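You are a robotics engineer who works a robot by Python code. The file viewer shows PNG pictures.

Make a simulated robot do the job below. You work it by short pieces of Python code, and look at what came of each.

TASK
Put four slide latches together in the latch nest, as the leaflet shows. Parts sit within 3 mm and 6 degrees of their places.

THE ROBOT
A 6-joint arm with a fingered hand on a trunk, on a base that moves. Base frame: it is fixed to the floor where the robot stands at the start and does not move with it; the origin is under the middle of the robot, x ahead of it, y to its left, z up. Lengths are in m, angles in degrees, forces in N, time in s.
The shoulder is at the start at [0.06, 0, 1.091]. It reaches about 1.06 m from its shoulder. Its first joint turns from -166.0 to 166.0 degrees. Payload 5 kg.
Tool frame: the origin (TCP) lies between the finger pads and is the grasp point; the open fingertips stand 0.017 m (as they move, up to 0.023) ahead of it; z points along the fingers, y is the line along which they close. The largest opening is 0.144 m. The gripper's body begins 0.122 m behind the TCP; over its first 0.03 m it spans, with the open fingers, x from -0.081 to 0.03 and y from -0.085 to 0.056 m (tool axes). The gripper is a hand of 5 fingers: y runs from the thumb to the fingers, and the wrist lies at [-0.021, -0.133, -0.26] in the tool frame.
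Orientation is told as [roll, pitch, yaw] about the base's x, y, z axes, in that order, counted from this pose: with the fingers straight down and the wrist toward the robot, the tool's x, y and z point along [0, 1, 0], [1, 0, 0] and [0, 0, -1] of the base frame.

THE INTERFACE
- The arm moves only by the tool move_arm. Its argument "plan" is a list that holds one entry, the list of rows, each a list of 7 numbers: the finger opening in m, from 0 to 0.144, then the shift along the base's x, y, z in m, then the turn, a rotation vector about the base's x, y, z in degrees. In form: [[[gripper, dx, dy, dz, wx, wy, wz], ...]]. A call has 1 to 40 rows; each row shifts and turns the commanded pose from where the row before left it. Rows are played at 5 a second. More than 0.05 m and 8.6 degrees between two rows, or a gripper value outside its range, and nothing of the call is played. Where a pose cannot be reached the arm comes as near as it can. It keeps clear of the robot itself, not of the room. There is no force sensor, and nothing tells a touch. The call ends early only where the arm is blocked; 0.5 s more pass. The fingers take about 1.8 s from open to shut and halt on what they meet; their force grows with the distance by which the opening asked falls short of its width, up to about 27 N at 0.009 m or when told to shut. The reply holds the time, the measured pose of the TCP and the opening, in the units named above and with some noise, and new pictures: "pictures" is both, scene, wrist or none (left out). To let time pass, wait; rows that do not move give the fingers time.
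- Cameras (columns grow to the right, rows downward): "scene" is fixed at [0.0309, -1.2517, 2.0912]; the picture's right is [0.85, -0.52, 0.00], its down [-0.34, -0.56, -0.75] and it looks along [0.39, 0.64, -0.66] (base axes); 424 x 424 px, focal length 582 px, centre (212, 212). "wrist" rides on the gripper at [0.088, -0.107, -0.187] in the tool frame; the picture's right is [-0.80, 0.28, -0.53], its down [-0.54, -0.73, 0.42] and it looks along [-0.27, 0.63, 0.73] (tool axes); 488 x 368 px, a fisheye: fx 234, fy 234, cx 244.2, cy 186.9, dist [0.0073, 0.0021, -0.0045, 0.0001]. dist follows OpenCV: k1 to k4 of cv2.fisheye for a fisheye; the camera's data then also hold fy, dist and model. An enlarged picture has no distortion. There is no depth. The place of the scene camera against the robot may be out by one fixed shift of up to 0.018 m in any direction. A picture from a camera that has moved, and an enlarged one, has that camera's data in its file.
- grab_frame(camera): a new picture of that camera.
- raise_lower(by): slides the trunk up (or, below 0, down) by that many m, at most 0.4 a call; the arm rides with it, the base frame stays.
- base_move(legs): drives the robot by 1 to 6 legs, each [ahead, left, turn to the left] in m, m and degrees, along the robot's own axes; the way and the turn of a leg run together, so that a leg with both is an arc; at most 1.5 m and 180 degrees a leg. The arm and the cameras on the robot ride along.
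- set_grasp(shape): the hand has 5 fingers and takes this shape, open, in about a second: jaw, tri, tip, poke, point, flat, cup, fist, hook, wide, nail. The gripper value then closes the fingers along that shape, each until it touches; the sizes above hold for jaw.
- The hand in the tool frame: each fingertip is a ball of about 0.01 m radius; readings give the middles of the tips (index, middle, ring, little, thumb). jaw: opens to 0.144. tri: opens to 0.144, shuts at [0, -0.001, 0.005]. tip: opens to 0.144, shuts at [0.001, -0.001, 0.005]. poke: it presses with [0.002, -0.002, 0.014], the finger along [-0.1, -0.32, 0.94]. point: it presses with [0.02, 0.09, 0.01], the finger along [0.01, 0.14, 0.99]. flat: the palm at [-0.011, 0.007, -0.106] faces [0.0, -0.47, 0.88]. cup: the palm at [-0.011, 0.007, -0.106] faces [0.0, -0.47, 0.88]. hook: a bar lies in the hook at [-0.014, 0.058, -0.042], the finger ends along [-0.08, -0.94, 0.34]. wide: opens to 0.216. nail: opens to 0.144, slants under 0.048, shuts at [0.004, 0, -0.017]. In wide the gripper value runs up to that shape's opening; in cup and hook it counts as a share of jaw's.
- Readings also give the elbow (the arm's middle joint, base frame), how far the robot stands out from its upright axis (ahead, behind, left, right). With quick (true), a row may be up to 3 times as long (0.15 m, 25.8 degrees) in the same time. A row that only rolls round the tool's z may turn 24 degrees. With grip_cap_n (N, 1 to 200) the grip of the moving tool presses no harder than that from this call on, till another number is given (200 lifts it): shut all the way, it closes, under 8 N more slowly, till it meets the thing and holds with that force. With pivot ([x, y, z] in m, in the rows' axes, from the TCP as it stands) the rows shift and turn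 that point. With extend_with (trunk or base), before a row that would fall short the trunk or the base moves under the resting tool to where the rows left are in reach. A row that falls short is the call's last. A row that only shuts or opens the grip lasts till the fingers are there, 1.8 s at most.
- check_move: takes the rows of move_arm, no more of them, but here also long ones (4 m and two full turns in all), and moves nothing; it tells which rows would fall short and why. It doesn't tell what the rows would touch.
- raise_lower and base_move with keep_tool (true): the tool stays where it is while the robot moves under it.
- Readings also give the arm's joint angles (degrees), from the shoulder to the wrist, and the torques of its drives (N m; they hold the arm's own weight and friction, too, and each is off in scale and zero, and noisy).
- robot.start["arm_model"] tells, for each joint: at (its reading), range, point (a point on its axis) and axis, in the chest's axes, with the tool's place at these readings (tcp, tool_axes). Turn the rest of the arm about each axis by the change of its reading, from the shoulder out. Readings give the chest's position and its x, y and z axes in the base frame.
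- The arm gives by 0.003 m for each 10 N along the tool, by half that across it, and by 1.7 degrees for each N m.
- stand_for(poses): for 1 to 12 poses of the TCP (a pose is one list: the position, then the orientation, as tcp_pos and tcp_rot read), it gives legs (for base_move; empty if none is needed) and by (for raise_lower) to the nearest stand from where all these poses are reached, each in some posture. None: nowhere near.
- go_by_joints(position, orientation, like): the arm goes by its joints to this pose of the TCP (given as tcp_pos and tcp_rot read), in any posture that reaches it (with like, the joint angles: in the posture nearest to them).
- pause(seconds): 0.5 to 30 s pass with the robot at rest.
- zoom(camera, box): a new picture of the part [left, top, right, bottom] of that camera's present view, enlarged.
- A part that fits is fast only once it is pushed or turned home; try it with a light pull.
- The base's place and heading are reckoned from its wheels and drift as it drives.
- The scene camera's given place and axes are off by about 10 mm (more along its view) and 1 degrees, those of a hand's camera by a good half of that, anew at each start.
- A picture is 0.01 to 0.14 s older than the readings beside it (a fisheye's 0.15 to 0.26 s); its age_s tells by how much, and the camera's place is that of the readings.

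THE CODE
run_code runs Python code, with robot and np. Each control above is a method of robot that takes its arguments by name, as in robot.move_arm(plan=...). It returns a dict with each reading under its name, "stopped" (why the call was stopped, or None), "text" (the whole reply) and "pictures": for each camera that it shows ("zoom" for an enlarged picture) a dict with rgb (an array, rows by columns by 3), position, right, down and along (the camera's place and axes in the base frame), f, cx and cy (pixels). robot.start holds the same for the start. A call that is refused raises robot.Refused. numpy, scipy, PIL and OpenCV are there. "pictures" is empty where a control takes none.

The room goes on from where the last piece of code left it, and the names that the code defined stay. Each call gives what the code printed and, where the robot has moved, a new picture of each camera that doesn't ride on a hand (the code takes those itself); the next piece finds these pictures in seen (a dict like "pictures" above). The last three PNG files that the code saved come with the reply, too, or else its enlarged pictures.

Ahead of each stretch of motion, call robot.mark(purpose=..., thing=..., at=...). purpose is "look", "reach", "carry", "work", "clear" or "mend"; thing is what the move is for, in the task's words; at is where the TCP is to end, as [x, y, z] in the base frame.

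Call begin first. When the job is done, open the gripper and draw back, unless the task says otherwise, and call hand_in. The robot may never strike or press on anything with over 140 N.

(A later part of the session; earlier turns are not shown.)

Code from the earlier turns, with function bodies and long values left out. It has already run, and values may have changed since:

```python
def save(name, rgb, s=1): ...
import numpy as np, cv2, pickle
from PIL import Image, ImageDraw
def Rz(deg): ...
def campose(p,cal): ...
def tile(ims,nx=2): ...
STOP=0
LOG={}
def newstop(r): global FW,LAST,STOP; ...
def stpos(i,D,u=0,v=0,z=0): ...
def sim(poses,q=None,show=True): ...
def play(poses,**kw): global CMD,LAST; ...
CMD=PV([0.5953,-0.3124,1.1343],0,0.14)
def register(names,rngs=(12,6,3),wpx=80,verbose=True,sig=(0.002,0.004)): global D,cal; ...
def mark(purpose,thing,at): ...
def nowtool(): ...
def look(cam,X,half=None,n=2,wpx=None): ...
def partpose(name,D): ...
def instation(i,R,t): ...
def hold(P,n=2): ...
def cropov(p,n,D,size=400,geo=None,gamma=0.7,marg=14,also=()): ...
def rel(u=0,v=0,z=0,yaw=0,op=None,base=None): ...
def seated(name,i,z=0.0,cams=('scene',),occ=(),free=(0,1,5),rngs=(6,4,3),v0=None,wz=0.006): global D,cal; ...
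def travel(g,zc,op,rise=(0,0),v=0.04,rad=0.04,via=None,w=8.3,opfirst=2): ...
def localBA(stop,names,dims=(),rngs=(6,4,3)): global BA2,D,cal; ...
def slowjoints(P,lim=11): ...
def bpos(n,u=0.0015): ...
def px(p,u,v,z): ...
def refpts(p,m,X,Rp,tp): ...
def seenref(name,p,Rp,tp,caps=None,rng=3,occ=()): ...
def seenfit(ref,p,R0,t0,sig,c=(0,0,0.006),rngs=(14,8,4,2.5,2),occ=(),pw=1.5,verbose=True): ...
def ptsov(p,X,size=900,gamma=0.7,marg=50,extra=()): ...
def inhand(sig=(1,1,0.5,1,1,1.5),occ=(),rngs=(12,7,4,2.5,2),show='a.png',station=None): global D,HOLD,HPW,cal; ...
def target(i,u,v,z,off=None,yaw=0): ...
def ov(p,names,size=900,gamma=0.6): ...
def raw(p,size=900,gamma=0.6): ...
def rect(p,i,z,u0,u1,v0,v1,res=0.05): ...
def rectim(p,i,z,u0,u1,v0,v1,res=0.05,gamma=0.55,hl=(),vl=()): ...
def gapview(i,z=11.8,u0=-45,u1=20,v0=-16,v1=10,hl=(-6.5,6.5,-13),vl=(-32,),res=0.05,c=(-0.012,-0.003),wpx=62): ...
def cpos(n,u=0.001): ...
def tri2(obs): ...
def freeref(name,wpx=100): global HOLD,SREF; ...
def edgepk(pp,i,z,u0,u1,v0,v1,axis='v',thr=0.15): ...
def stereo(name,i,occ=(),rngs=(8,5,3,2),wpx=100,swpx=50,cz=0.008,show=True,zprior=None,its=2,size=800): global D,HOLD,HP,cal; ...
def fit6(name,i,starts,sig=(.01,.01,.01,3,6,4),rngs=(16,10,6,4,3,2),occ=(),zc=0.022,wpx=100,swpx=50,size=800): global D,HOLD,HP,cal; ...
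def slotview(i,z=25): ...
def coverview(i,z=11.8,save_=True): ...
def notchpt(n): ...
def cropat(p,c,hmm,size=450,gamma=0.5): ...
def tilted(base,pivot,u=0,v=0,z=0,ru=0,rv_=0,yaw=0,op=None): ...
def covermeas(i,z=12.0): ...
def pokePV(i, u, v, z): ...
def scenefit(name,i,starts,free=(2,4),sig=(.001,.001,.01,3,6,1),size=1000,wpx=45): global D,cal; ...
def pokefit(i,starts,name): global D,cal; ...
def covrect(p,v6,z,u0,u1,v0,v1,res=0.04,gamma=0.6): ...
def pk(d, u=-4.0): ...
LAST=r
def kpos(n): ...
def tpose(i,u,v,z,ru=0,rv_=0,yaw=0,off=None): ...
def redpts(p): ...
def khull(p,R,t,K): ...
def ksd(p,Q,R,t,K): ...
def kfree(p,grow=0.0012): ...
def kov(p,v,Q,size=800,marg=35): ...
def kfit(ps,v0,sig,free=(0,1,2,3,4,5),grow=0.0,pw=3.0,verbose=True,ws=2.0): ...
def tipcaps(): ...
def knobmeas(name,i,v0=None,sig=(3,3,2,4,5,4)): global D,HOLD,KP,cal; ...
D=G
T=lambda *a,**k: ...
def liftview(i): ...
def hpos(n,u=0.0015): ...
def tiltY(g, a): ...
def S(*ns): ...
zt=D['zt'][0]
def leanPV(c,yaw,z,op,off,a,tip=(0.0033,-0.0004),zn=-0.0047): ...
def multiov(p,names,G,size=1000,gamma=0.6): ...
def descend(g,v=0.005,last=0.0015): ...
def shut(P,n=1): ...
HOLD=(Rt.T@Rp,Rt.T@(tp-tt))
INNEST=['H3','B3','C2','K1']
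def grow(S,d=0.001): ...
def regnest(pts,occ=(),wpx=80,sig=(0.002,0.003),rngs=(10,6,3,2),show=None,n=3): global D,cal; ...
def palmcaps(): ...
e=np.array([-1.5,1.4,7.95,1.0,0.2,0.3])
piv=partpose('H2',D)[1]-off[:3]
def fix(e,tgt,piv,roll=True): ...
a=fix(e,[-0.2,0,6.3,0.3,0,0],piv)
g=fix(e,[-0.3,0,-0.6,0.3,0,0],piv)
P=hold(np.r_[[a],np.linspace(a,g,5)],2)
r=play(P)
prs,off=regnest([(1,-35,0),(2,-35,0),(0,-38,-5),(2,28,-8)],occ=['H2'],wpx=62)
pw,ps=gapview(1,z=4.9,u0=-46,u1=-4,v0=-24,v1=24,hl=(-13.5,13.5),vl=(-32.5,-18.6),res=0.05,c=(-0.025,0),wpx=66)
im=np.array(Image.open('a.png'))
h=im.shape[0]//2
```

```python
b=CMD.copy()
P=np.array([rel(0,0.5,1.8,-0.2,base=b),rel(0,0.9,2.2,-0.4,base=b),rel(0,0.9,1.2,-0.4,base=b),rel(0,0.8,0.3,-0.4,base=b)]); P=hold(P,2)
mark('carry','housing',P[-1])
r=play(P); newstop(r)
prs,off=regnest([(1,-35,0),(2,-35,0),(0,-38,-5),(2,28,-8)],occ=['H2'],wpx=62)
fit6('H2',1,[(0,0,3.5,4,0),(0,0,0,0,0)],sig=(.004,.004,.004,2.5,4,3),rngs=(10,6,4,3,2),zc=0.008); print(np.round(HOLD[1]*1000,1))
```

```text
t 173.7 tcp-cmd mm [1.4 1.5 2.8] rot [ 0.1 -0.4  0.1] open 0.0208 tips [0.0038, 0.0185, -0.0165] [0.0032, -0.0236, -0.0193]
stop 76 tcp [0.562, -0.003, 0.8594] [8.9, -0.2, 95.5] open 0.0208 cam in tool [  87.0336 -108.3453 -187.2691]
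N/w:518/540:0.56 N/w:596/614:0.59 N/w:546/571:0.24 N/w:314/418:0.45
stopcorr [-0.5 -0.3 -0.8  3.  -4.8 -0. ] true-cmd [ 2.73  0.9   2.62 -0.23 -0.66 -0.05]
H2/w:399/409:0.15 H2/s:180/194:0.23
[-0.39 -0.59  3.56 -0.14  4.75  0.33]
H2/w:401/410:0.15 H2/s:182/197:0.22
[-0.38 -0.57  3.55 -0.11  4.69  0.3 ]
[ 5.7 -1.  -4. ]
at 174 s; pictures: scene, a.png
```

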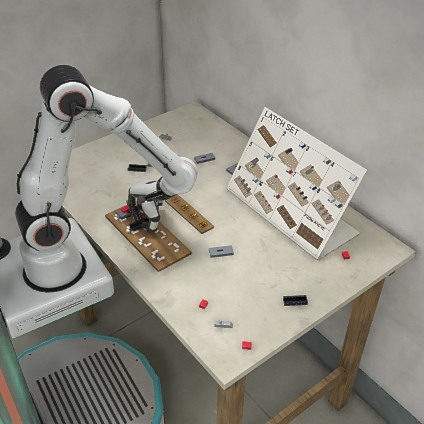

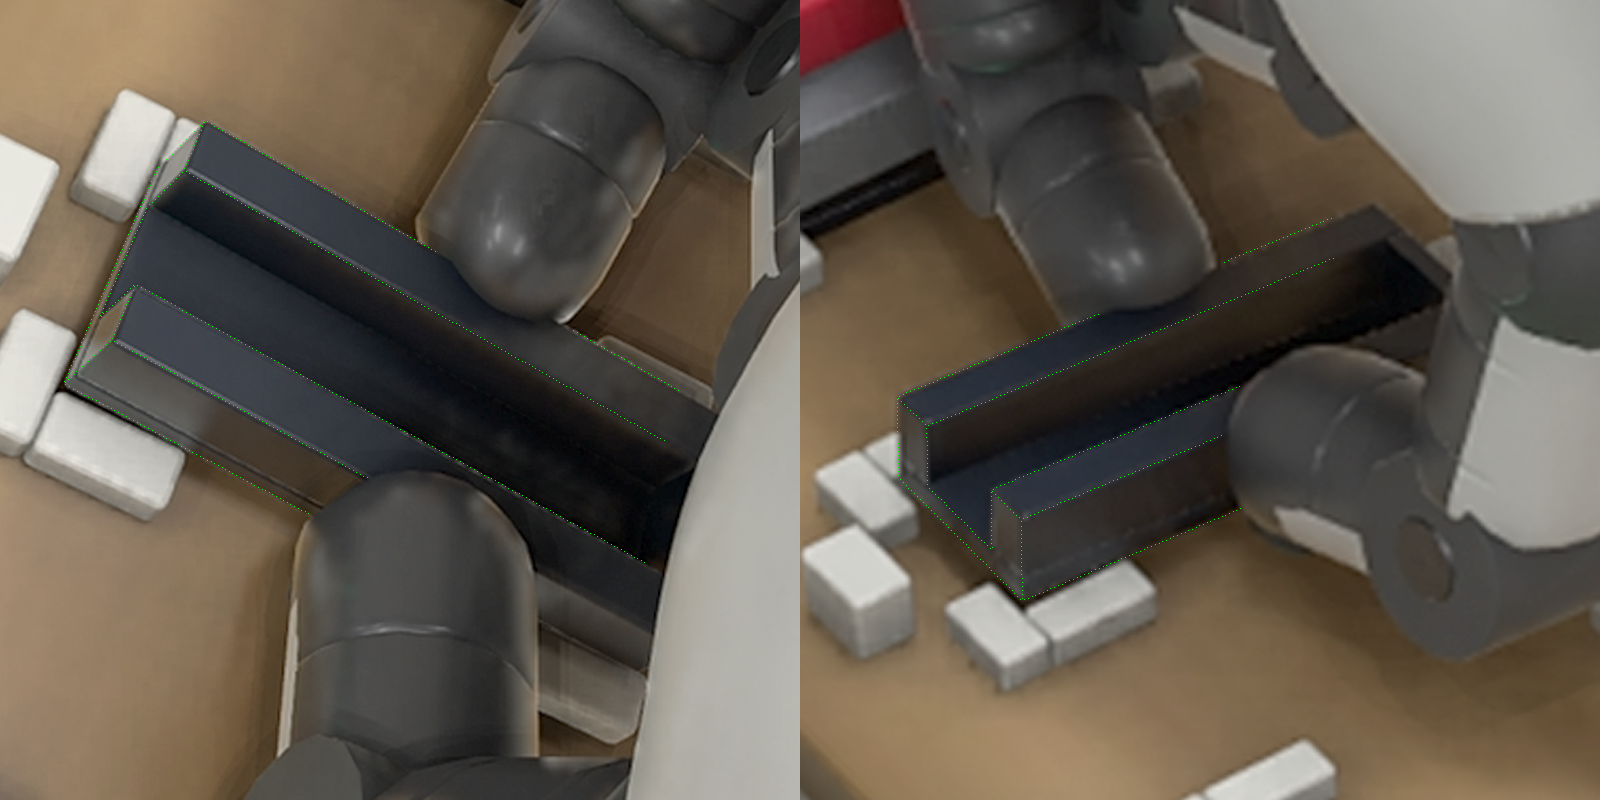

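```python
b=CMD.copy()
P=np.array([rel(0,0.4,2.4,base=b),rel(0,1.0,2.7,base=b),rel(0,1.0,2.5,base=b),rel(0,0.9,1.2,base=b),rel(0,0.5,0.0,base=b)]); P=hold(P,2)
r=play(P); newstop(r)
prs,off=regnest([(1,-35,0),(2,-35,0),(0,-38,-5),(2,28,-8)],occ=['H2'],wpx=62)
fit6('H2',1,[(0,0,3.5,4,0),(0,0,0,0,0)],sig=(.004,.004,.004,2.5,4,3),rngs=(10,6,4,3,2),zc=0.008); print(np.round(HOLD[1]*1000,1))
```

```text
t 175.2 tcp-cmd mm [1.8 1.  1.9] rot [ 0.1 -0.3  0. ] open 0.0204 tips [0.0038, 0.0185, -0.0165] [0.0033, -0.023, -0.0181]
stop 77 tcp [0.5624, -0.003, 0.8585] [8.9, -0.1, 95.4] open 0.0204 cam in tool [  87.4927 -107.8365 -188.1175]
N/w:513/533:0.49 N/w:588/614:0.47 N/w:552/579:0.23 N/w:317/425:0.33
stopcorr [-1.1 -0.5 -0.8  3.8 -6.9 -1.2] true-cmd [ 2.61  0.72  2.79 -0.38 -0.57 -0.13]
H2/w:383/404:0.17 H2/s:181/192:0.19
[-0.55 -0.54  3.65 -0.12  4.71  0.15]
H2/w:383/403:0.16 H2/s:181/193:0.19
[-0.55 -0.53  3.64 -0.12  4.69  0.14]
[ 5.7 -1.3 -3.9]
at 175 s; pictures: scene, a.png
```

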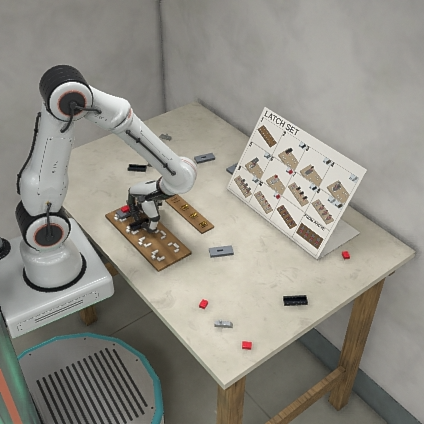

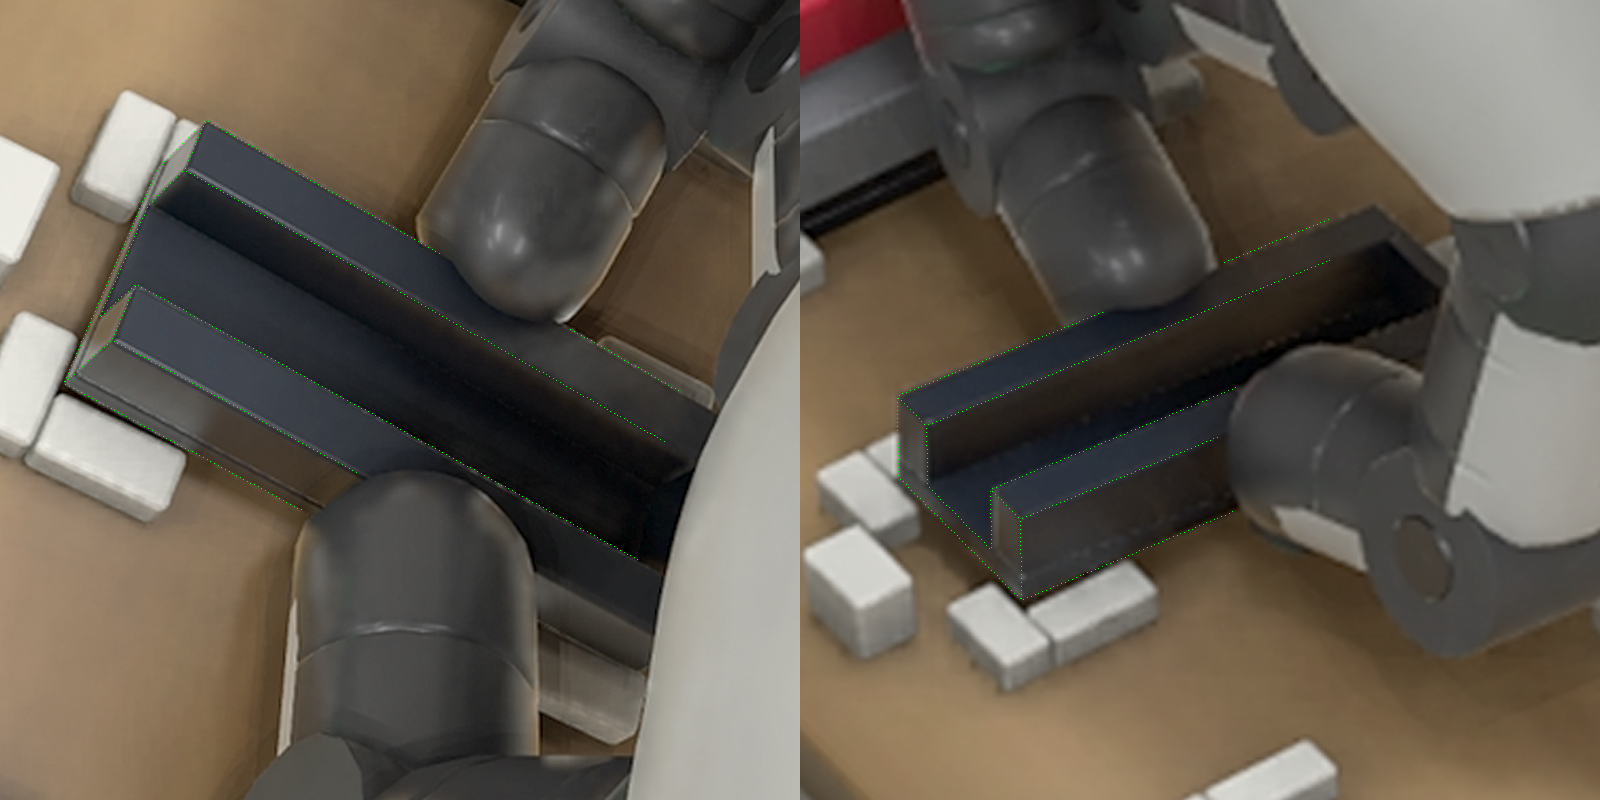

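```python
b=CMD.copy()
P=np.array([rel(0,0.2,2.4,base=b),rel(0,0.5,3.4,base=b),rel(0,0.5,3.8,base=b)]); P=hold(P,2)
r=play(P); newstop(r)
prs,off=regnest([(1,-35,0),(2,-35,0),(0,-38,-5),(2,28,-8)],occ=['H2'],wpx=62)
fit6('H2',1,[(0,0,3.5,4,0),(0,0,3,2,0)],sig=(.004,.004,.004,2.5,4,3),rngs=(10,6,4,3,2),zc=0.008); print(np.round(HOLD[1]*1000,1))
pw,ps=gapview(1,z=4.9,u0=-46,u1=-4,v0=-24,v1=24,hl=(-13.5,13.5),vl=(-32.5,-18.6),res=0.05,c=(-0.025,0),wpx=66)
im=np.array(Image.open('a.png')); h=im.shape[0]//2; save('a.png',np.hstack([im[:h],im[h:]]))
```

```text
t 176.4 tcp-cmd mm [1.8 0.9 0.1] rot [-0.   0.1 -0.1] open 0.02 tips [0.0042, 0.017, -0.0163] [0.0033, -0.023, -0.0181]
stop 78 tcp [0.5623, -0.0026, 0.8605] [8.8, 0.3, 95.3] open 0.02 cam in tool [  86.4334 -108.0586 -187.5213]
N/w:534/544:0.81 N/w:583/611:0.50 N/w:555/577:0.29 N/w:323/430:0.26
stopcorr [-1.4 -0.6 -0.3  4.4 -5.8 -0.7] true-cmd [ 2.6   0.54  0.66 -0.31 -0.21 -0.18]
H2/w:386/401:0.14 H2/s:177/191:0.26
[-0.33 -0.25  4.89  0.25  2.85 -0.29]
H2/w:386/401:0.14 H2/s:177/191:0.26
[-0.33 -0.25  4.89  0.25  2.85 -0.29]
[ 5.4 -1.4 -3.5]
at 177 s; pictures: scene, a.png
```

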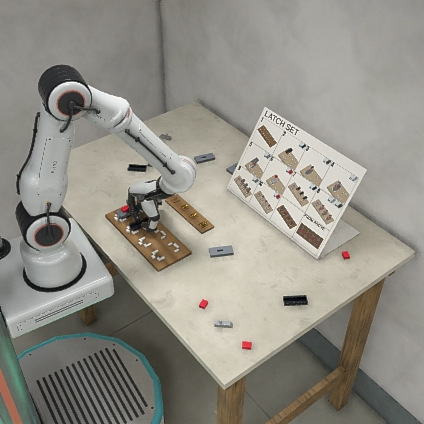

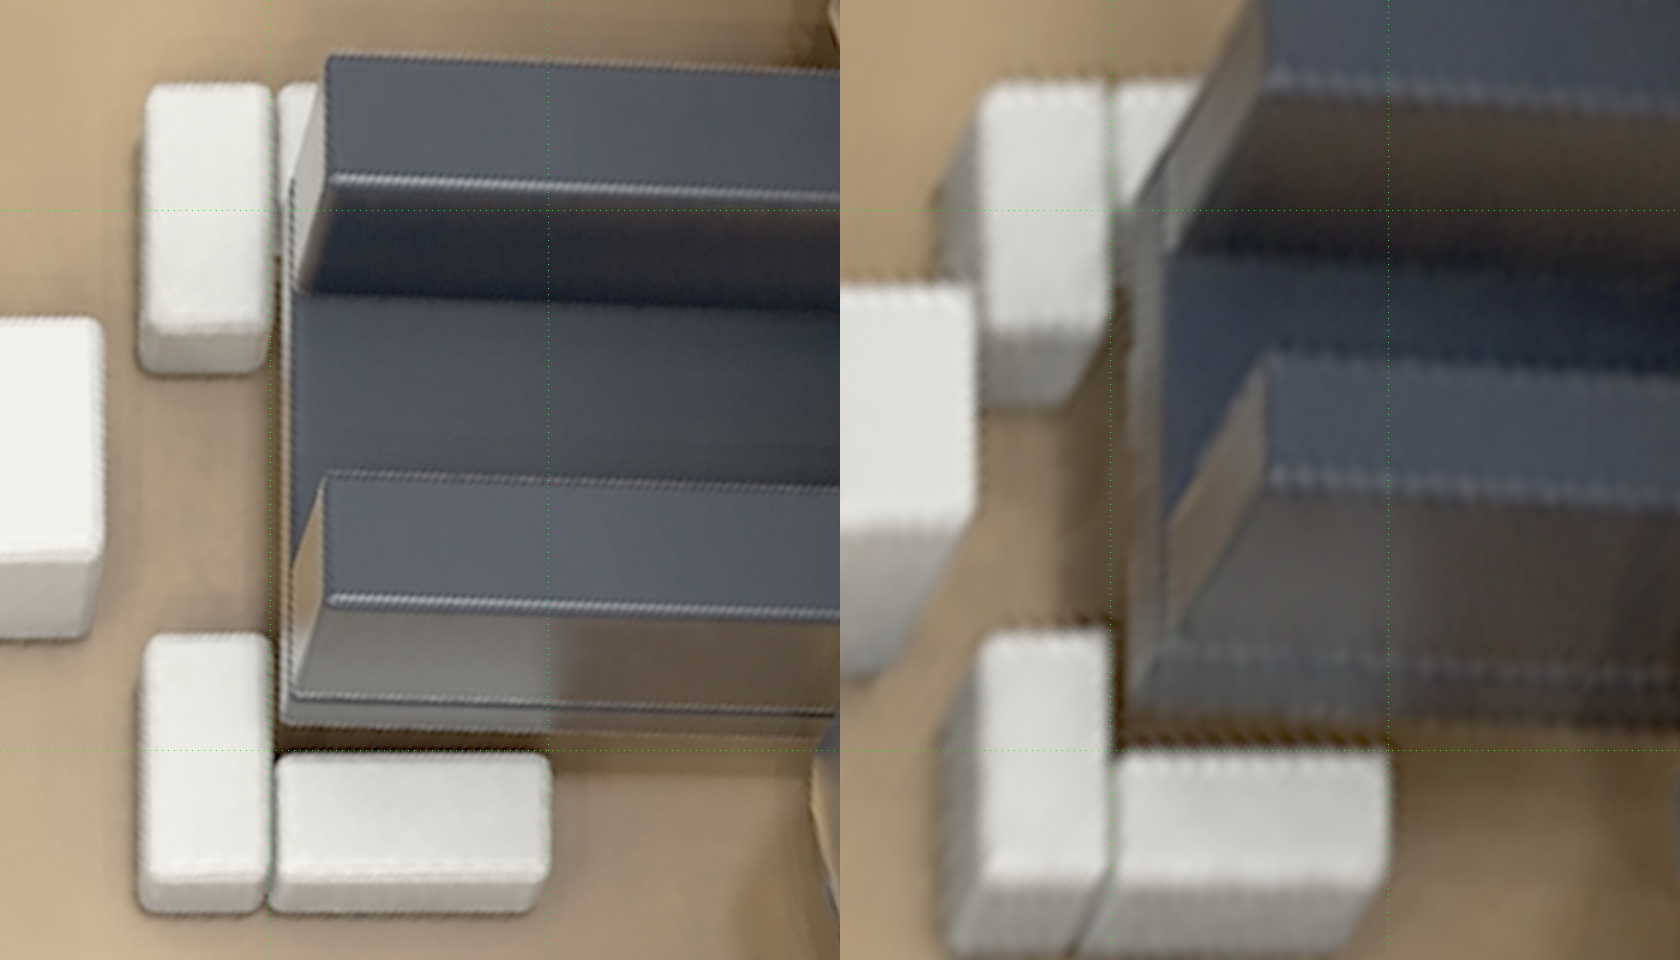

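```python
e=instation(1,*partpose('H2',D)); piv=partpose('H2',D)[1]-off[:3]
a=fix(e,[-0.3,0.2,3.6,0.25,2.2,-0.3],piv); g=fix(e,[-0.3,0.2,-1.2,0.25,1.0,-0.3],piv)
P=hold(np.linspace(a,g,4),2)
r=play(P); newstop(r)
prs,off=regnest([(1,-35,0),(2,-35,0),(0,-38,-5),(2,28,-8)],occ=['H2'],wpx=62)
fit6('H2',1,[(0,0,3.5,4,0),(0,0,0,0,0)],sig=(.004,.004,.004,2.5,4,3),rngs=(10,6,4,3,2),zc=0.008); print(np.round(HOLD[1]*1000,1))
```

```text
t 177.8 tcp-cmd mm [2.7 1.1 2. ] rot [-0.3 -1.1 -0.2] open 0.0195 tips [0.0042, 0.017, -0.0163] [0.0034, -0.0242, -0.0172]
stop 79 tcp [0.5633, -0.0019, 0.8564] [6.7, -0.9, 95.2] open 0.0195 cam in tool [  87.9423 -109.1505 -188.5663]
N/w:676/697:0.64 N/w:689/715:0.64 N/w:791/815:0.25 N/w:327/415:0.40
stopcorr [1.  0.9 0.4 1.2 3.8 0.7] true-cmd [ 3.1   0.84  3.95 -0.18 -1.37 -0.18]
H2/w:380/406:0.18 H2/s:169/190:0.35
[ 0.23  0.27  1.17  2.16  1.01 -0.33]
H2/w:382/407:0.18 H2/s:169/190:0.34
[ 0.23  0.27  1.16  2.15  1.   -0.34]
[ 5.3 -1.5 -2.6]
at 178 s; pictures: scene, a.png
```

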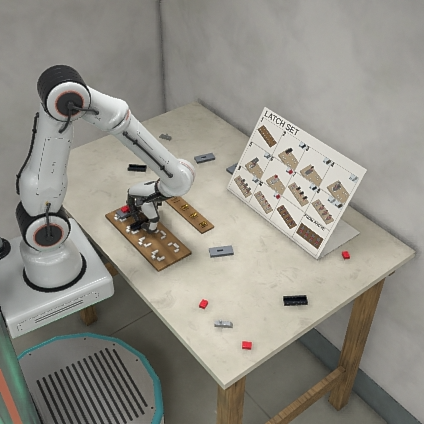

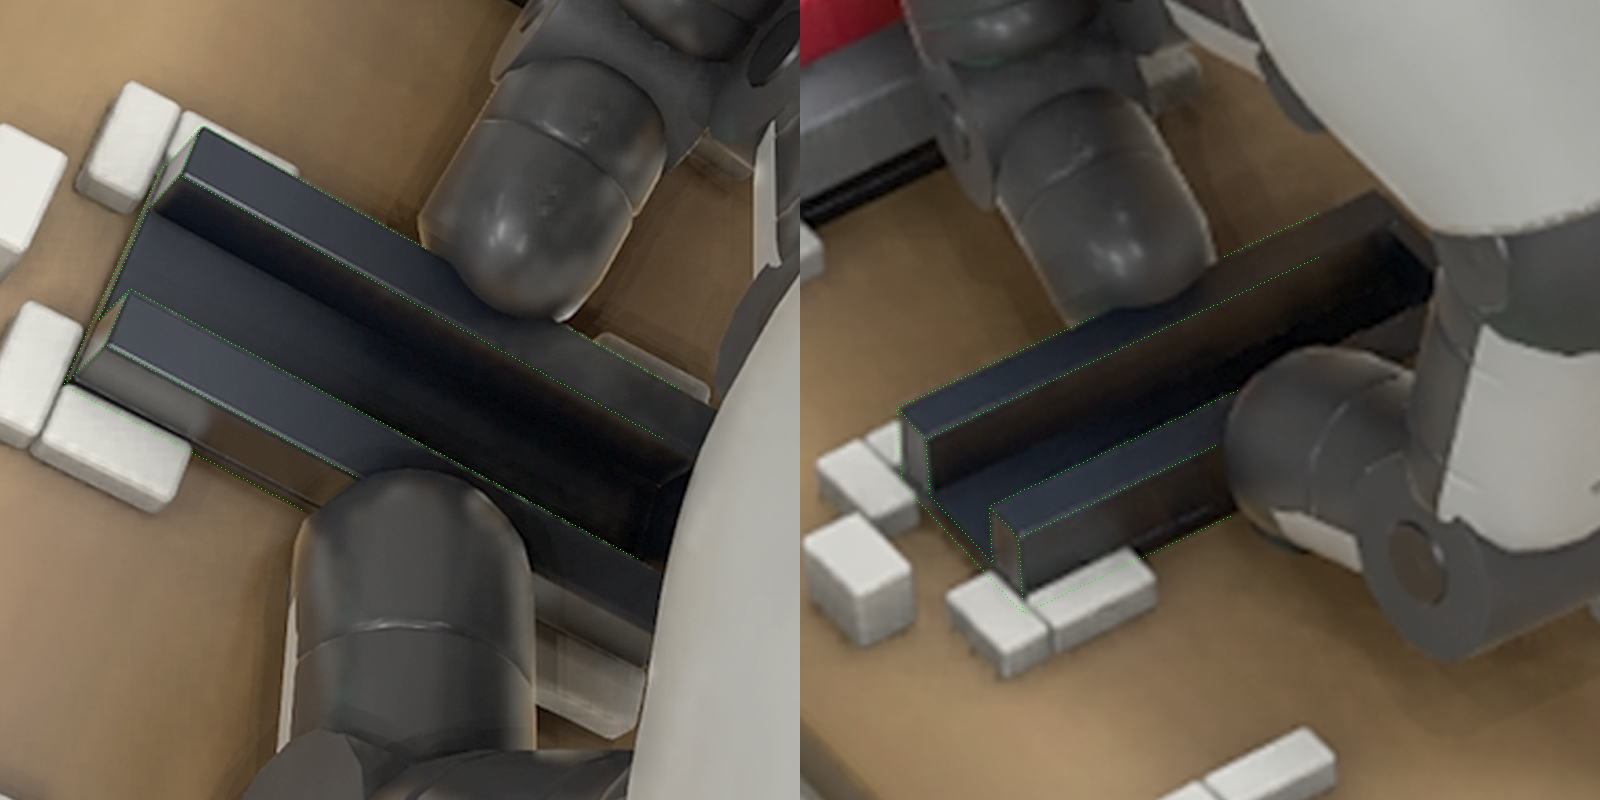

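```python
ps=look('scene',stpos(1,D,u=0.01,v=0.045,z=0.03),wpx=44,n=16); pw=look('wrist',stpos(1,D,u=0.005,v=0.05,z=0.025),wpx=80,n=4)
save('a.png',np.hstack([raw(pw,900,0.55),raw(ps,900,0.55)]))
print(LAST['fingertips'],LAST['joint torques'])
for k in range(74,80): print(k,LOG[k]['r']['joint torques'])
```

```text
[[0.0042, 0.017, -0.0163], [-0.0125, -0.0039, -0.0844], [-0.0354, -0.0061, -0.0925], [-0.052, -0.0074, -0.0996], [0.0034, -0.0242, -0.0172]] [-1.09, -13.25, -0.21, -6.82, 1.42, 1.38, -0.17]
74 [0.58, -17.2, -0.09, -10.47, 1.25, 1.98, -0.06]
75 [0.58, -14.38, -0.25, -7.64, 0.67, 0.95, -0.25]
76 [0.53, -15.43, -0.05, -9.05, 1.33, 0.85, -0.24]
77 [0.05, -15.46, -0.08, -8.47, 1.49, 1.63, -0.18]
78 [-0.59, -17.52, -0.12, -9.36, 1.68, 2.38, 0.0]
79 [-1.09, -13.25, -0.21, -6.82, 1.42, 1.38, -0.17]
at 178 s; pictures: a.png
```

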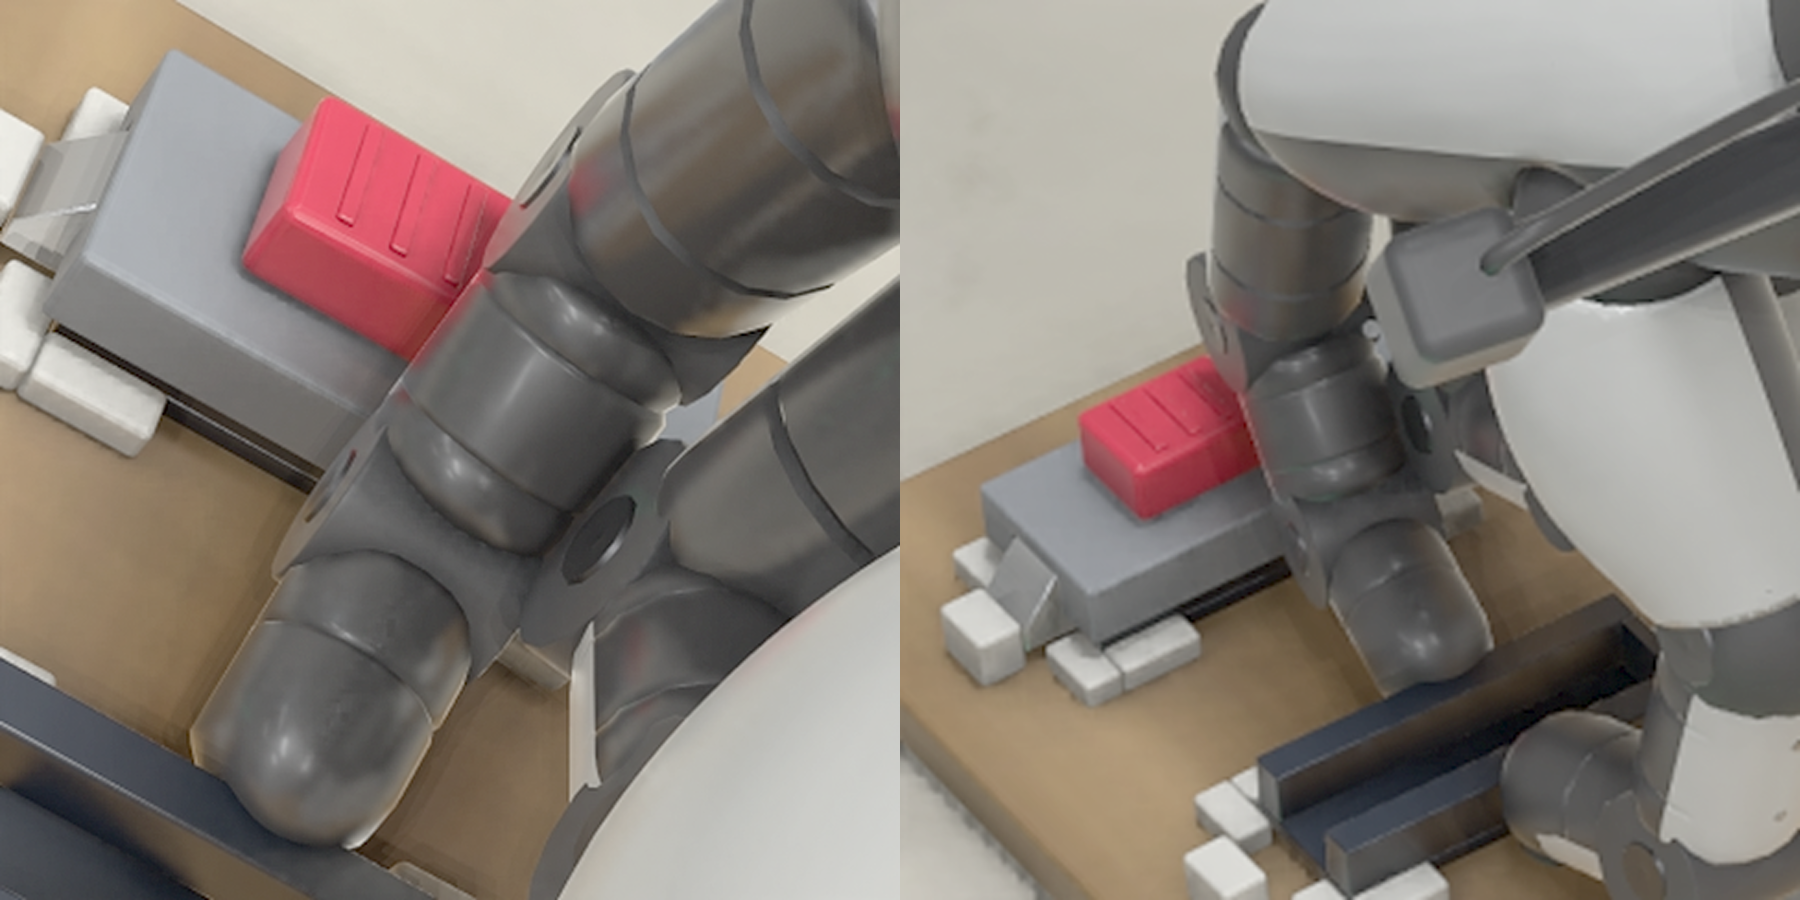

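```python
def ray(p,uv,size=900):
    s=p['rgb'].shape[0]/size; R,o=campose(p,D); d=R@np.array([(uv[0]*s-p['cx'])/p['f'],(uv[1]*s-p['cy'])/p['f'],1]); return o,d/np.linalg.norm(d)
def tri(obs):
    A=np.zeros((3,3));b=np.zeros(3)
    for o,d in obs: M=np.eye(3)-np.outer(d,d); A+=M; b+=M@o
    X=np.linalg.solve(A,b); return X,[np.linalg.norm(np.cross(X-o,d))*1000 for o,d in obs]
Rn=Rz(D['@N'][2]); Rt,tt=nowtool()
for nm,a,b in (('PIP',(552,165),(318,327)),('DIP',(330,485),(397,552)),('midPIP',(600,540),(518,422)),('knobcorner',(300,210),(240,467))):
    X,e=tri([ray(pw,a),ray(ps,b)]); print(nm,'station',np.round(Rn.T@(X-stpos(1,D))*1000,1),'tool',np.round(Rt.T@(X-tt)*1000,1),np.round(e,2))
```

```text
PIP station [-4.  60.8 52.3] tool [ 16.3  60.  -51.5] [0.3 0.3]
DIP station [-2.4 47.2 15.4] tool [ 10.2  45.6 -15.4] [0.24 0.24]
midPIP station [14.4 35.1 40.8] tool [ -3.6  34.4 -42.9] [0.12 0.12]
knobcorner station [-18.2  64.   29.2] tool [ 27.7  62.5 -26.8] [0.01 0.01]
at 178 s; pictures: none, as the robot has not moved
```

```python
b=CMD.copy()
P=np.array([rel(0,-1.6,3.0,base=b),rel(0,-2.8,4.6,base=b),rel(0,-4.9,5.4,op=0.026,base=b),rel(0,-6.0,7.5,op=0.026,base=b),rel(0,-5.8,12,op=0.026,base=b),rel(0,-5,20,op=0.026,base=b)])
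mark('clear','housing',P[-1])
r=play(P); newstop(r)
ps=seated('H2',1); ps2=look('scene',stpos(0,D,v=-0.035,z=0.012),wpx=64,n=12); ps2['caps']=[]
save('a.png',multiov(ps2,['H3','C2','K1','H2'],D,1200))
```

```text
t 179.5 tcp-cmd mm [ 0.8  1.6 -0.7] rot [-0.1  0.1 -0.1] open 0.0263 tips [0.0034, 0.0238, -0.0159] [0.0029, -0.0251, -0.0178]
stop 80 tcp [0.562, -0.0064, 0.8737] [6.9, 0.3, 95.3] open 0.0263 cam in tool [  86.9206 -107.887  -186.8487]
H2/s:124/131:0.26
H2 in station [-0.09 -0.23  0.    0.    0.   -0.03]
at 179 s; pictures: scene, a.png
```

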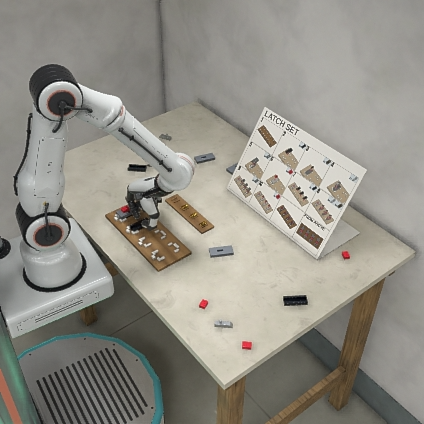

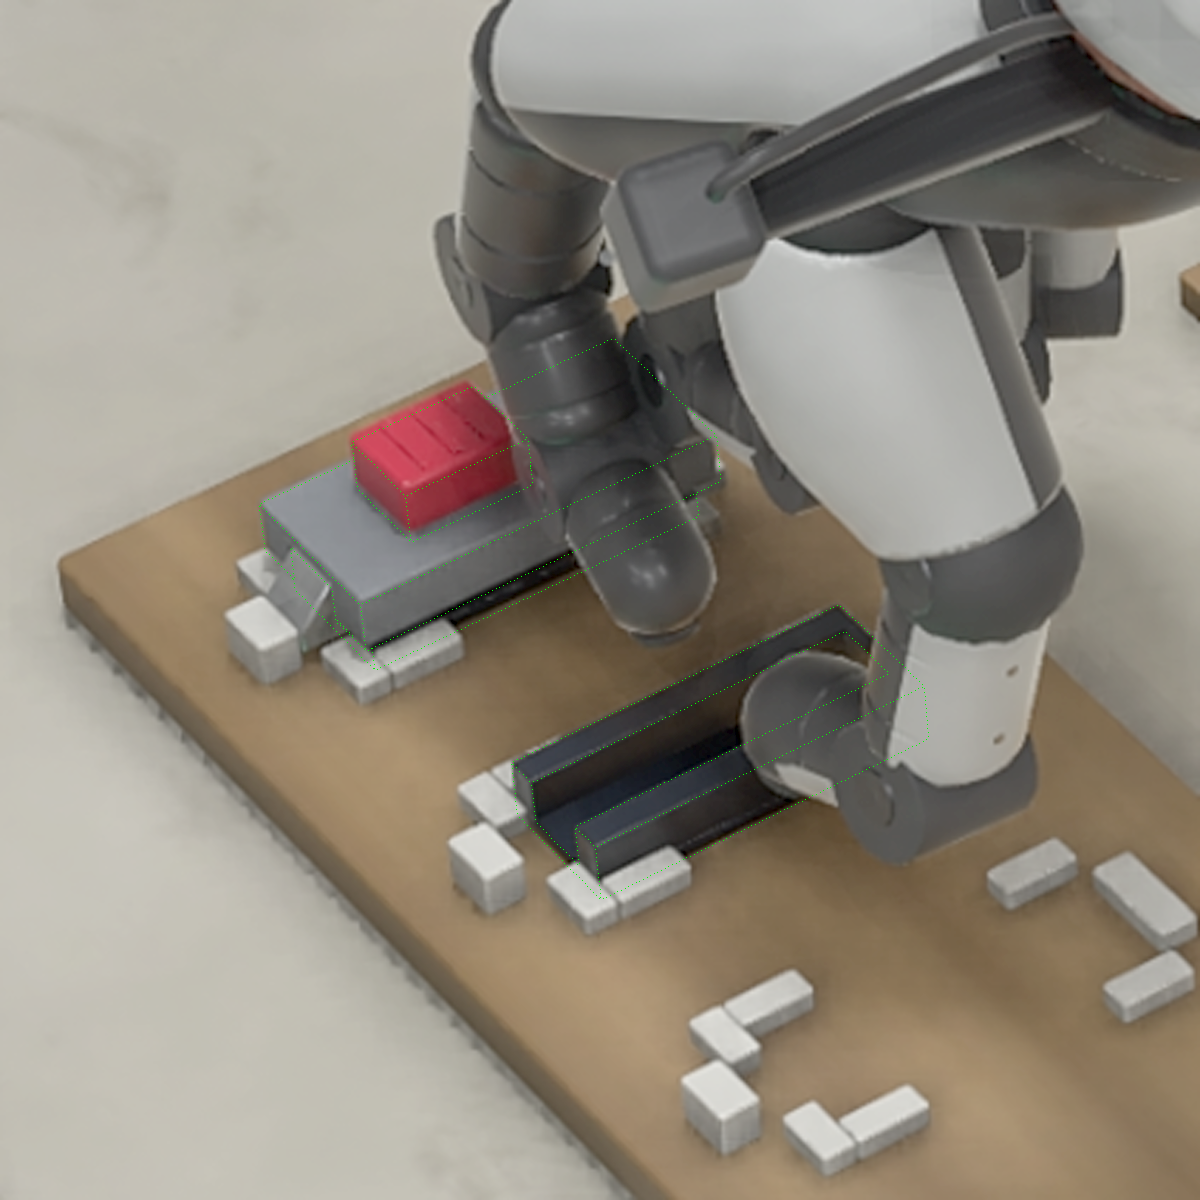

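```python
INNEST.append('H2')
prs,off=regnest([(1,-35,0),(2,-35,0),(0,-38,-5),(2,28,-8)],wpx=62)
Rt,tt=nowtool()
ci=tt+Rt@np.array([0.004,0.035,-0.02]); ct=tt+Rt@np.array([0.004,-0.04,-0.018])
PI=[look('wrist',ci,wpx=60,n=4),look('scene',ci,wpx=30,n=16)]; PT=[look('wrist',ct,wpx=90,n=4),look('scene',ct,wpx=34,n=16)]
def grid(im,step=100):
    im=im.copy()
    for k in range(0,im.shape[0],step):
        for j in range(0,im.shape[1],step): cv2.circle(im,(j,k),2,(0,255,0),-1)
    return im
save('a.png',np.hstack([grid(raw(p,900,0.5)) for p in PI])); save('b.png',np.hstack([grid(raw(p,900,0.5)) for p in PT]))
```

```text
N/w:688/701:0.78 N/w:662/678:0.49 N/w:761/777:0.46 N/w:286/386:0.32
stopcorr [-1.  -0.9  0.3  3.6 -4.7  1.2] true-cmd [ 1.88  0.76 -0.27 -0.47 -0.1  -0.21]
at 179 s; pictures: a.png, b.png
```

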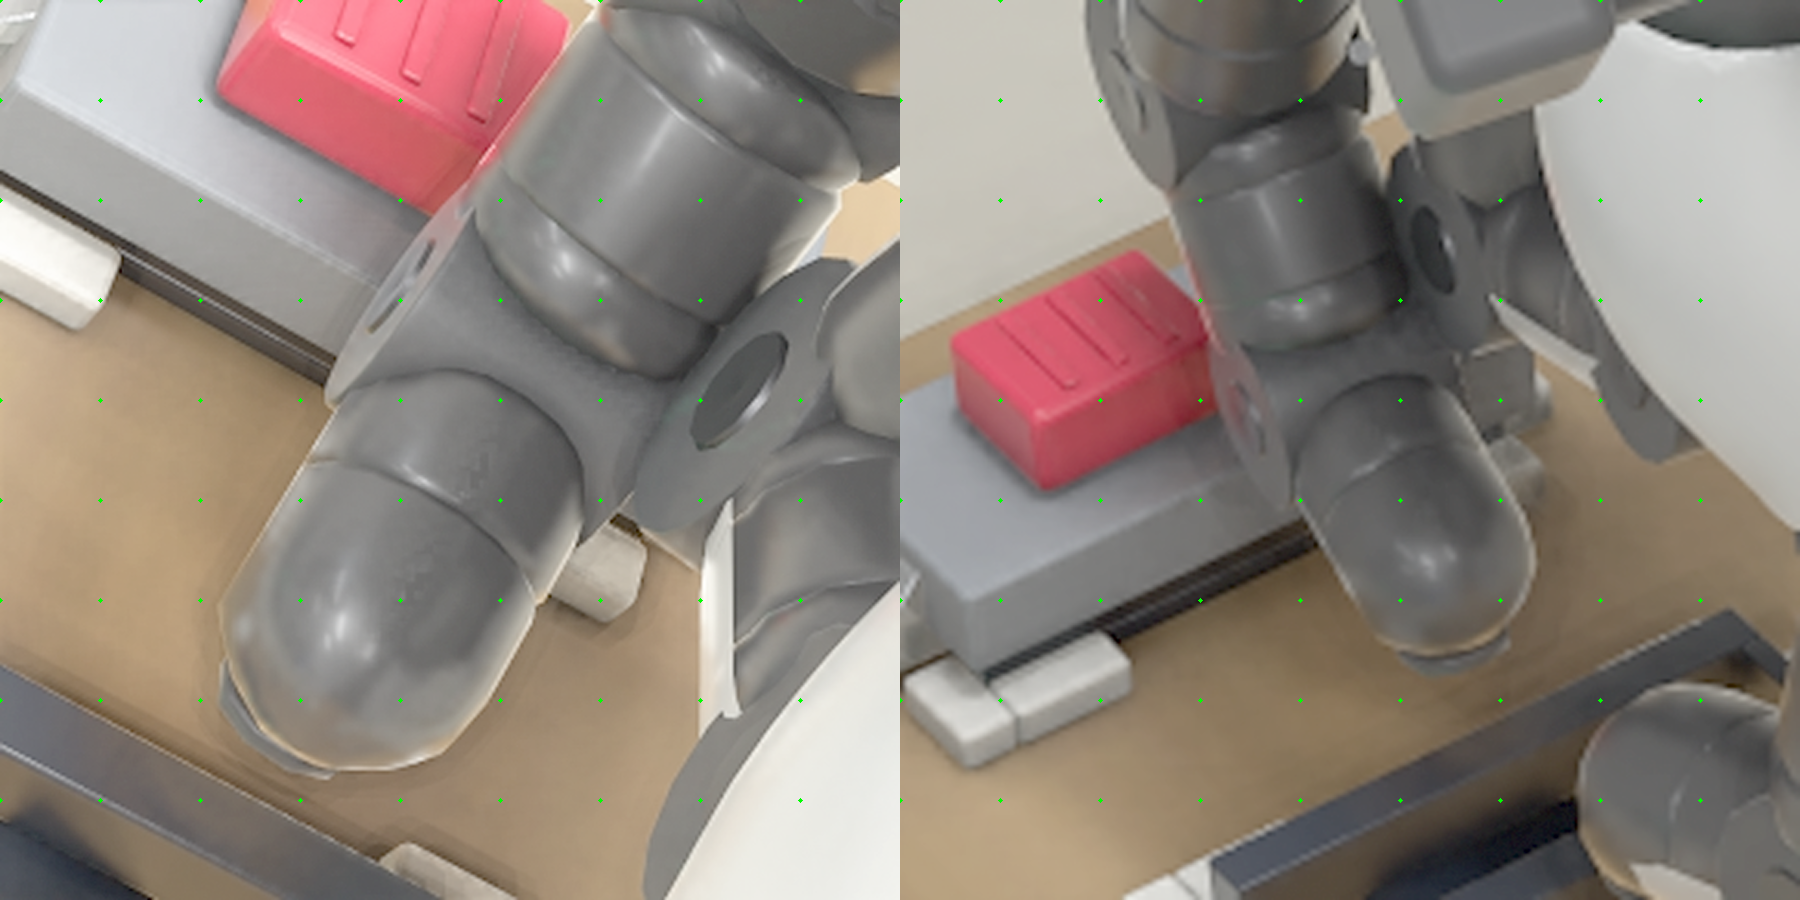

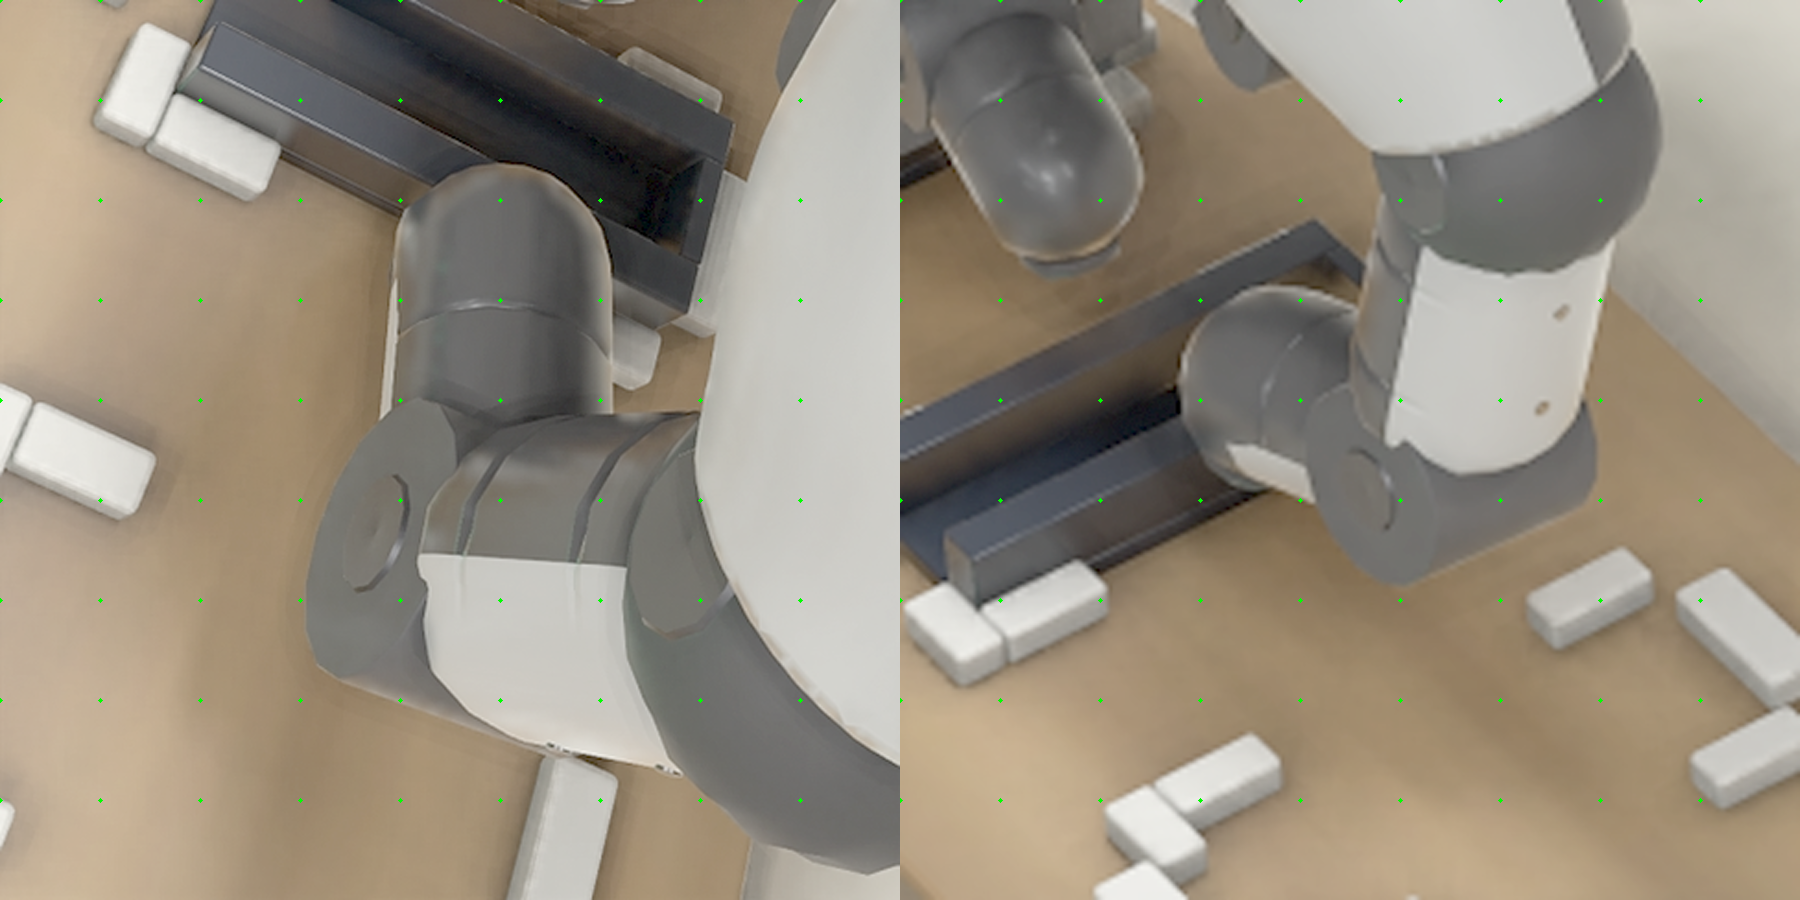

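```python
def T2(P,a,b,nm):
    X,e=tri([ray(P[0],a),ray(P[1],b)]); print(nm,'tool',np.round(Rt.T@(X-tt)*1000,1),np.round(e,2)); return Rt.T@(X-tt)
def onx(p,uv,x):
    o,d=ray(p,uv); o=Rt.T@(o-tt); d=Rt.T@d; return (o+d*(x-o[0])/d[0])*1000
X=T2(PI,(400,287),(349,417),'DIP'); 
for uv in ((328,403),(476,172)): print(' rim w',np.round(onx(PI[0],uv,X[0]),1),round(np.linalg.norm(onx(PI[0],uv,X[0])-X*1000),1))
for uv in ((385,508),(318,335)): print(' rim s',np.round(onx(PI[1],uv,X[0]),1),round(np.linalg.norm(onx(PI[1],uv,X[0])-X*1000),1))
T2(PI,(222,705),(502,660),'nail L'); T2(PI,(330,778),(608,645),'nail R'); T2(PI,(265,752),(560,672),'nail mid')
X=T2(PT,(372,535),(468,492),'IP')
for uv in ((318,665),(415,398)): print(' rim w',np.round(onx(PT[0],uv,X[0]),1),round(np.linalg.norm(onx(PT[0],uv,X[0])-X*1000),1))
for uv in ((500,585),(425,392)): print(' rim s',np.round(onx(PT[1],uv,X[0]),1),round(np.linalg.norm(onx(PT[1],uv,X[0])-X*1000),1))
T2(PI,(742,390),(533,248),'mid PIP')
print(LAST['fingertips'])
```

```text
DIP tool [ 14.3  42.2 -24.3] [0.82 0.82]
 rim w [ 14.3  32.5 -20. ] 10.6
 rim w [ 14.3  48.3 -31. ] 9.1
 rim s [ 14.3  36.3 -16.9] 9.4
 rim s [ 14.3  49.8 -30.3] 9.7
nail L tool [ 12.7  12.2 -12.8] [1.89 1.89]
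nail R tool [ 0.4 13.9 -8.9] [0.64 0.64]
nail mid tool [ 5.3 14.3 -7. ] [1.11 1.11]
IP tool [ 12.7 -56.6 -27.2] [0.1 0.1]
 rim w [ 12.7 -67.4 -25. ] 11.0
 rim w [ 12.7 -43.9 -26.3] 12.8
 rim s [ 12.7 -64.  -18.9] 11.1
 rim s [ 12.7 -47.4 -35.2] 12.3
mid PIP tool [  5.8  21.1 -57. ] [0.85 0.85]
[[0.0034, 0.0238, -0.0159], [-0.0122, -0.0047, -0.0786], [-0.0354, -0.0074, -0.0891], [-0.0518, -0.0095, -0.0965], [0.0029, -0.0251, -0.0178]]
at 179 s; pictures: none, as the robot has not moved
```

```python
n='H1'; offL=np.array([0.0016,0.0008,-0.0009,0,0,-0.3,0])
g=leanPV(hpos(n),D['@'+n][2]+90,zt+0.013,0.036,offL,0)
P=travel(g,0.910,0.036,opfirst=3); P=hold(slowjoints(P),2); sim(P); print(np.round(P[:5],4))
mark('reach','housing',leanPV(hpos(n),D['@'+n][2]+90,zt-0.004,0.036,offL,0))
r=play(P,grip_cap_n=10); newstop(r)
prs,off=register(['H1','B1']); off=localBA(STOP,['H1'])
print(np.round(D['@H1'],4))
save('a.png',tile([cropov(p,nm,D,700,marg=60) for p,nm in prs],2))
```

```text
Traceback (most recent call last):
  File "code76", line 6, in slowjoints
    Q,e=sim(P,show=False); st=np.abs(np.diff(Q,axis=0)).max(1); cost=np.maximum(1,st/lim)
        ~~~^^^^^^^^^^^^^^
  File "code9", line 38, in ik
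    s=least_squares(f,np.clip(q0,RG[:,0]+.1,RG[:,1]-.1),bounds=(RG[:,0],RG[:,1]),max_nfev=40)
  File "code9", line 37, in f
    a,b=fk(q); return np.r_[(a-p)*1000,Rot.from_matrix(b@R.T).as_rotvec()*300]
        ~~^^^
  File "code9", line 29, in fk
    pts.append(R@PT[i]+t+CH)
               ~^~~~~~
ValueError: matmul: Input operand 1 does not have enough dimensions (has 0, gufunc core with signature (n?,k),(k,m?)->(n?,m?) requires 1)
at 179 s; pictures: none, as the robot has not moved
```

```python
import linecache
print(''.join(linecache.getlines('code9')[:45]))
import types
used=set()
def walk(c):
    used.update(c.co_names)
    for k in c.co_consts:
        if isinstance(k,types.CodeType): walk(k)
for k,f in list(globals().items()):
    if isinstance(f,types.FunctionType) and f.__globals__ is globals(): walk(f.__code__)
print([n for n in 'PI PT G G2 S S_ E X Rn Rt tt src names tr T2 tri ray grid grow fix descend shut onx uv ps pw pf im h e a b g P Q n r t f m k v o p ci ct zt piv'.split() if n in used])
```

```text
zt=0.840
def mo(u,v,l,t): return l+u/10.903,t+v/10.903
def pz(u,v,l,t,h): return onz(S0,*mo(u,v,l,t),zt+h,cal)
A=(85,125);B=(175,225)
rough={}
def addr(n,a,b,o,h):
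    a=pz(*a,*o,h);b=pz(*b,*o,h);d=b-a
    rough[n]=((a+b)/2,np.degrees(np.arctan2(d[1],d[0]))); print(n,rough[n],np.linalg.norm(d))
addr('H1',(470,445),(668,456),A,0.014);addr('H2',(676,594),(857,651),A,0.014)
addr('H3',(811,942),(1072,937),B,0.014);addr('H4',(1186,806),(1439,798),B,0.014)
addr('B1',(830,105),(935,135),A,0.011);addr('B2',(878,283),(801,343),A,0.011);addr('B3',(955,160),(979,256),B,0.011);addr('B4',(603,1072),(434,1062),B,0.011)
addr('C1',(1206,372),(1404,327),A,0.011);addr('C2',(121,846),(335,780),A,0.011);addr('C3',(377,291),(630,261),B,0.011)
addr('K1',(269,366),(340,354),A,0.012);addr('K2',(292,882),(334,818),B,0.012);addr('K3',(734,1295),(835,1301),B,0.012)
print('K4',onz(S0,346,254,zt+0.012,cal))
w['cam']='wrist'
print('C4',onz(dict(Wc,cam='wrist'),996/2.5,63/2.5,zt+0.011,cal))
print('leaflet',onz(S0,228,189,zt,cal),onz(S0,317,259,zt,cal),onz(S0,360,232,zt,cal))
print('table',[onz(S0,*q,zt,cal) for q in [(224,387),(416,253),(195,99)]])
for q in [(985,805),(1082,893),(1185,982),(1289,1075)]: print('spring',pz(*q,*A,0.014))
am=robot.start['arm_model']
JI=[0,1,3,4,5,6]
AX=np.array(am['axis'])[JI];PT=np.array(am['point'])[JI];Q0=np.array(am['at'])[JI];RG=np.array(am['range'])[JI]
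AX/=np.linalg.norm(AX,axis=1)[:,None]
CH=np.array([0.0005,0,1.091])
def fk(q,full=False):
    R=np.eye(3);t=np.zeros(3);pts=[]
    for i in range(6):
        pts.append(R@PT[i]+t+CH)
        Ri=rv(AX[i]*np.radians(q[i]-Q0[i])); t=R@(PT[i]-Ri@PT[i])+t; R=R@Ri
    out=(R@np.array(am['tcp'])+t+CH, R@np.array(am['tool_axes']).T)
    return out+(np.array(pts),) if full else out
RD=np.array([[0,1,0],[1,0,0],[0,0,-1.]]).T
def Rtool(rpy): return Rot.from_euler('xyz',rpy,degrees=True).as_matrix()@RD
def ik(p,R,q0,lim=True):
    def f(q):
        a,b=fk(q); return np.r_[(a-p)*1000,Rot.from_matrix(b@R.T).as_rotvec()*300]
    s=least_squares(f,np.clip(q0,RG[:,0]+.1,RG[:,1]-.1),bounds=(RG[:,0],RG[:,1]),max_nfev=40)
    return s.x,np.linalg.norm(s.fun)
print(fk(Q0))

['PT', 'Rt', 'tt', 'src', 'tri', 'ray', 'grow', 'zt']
at 179 s; pictures: none, as the robot has not moved
```

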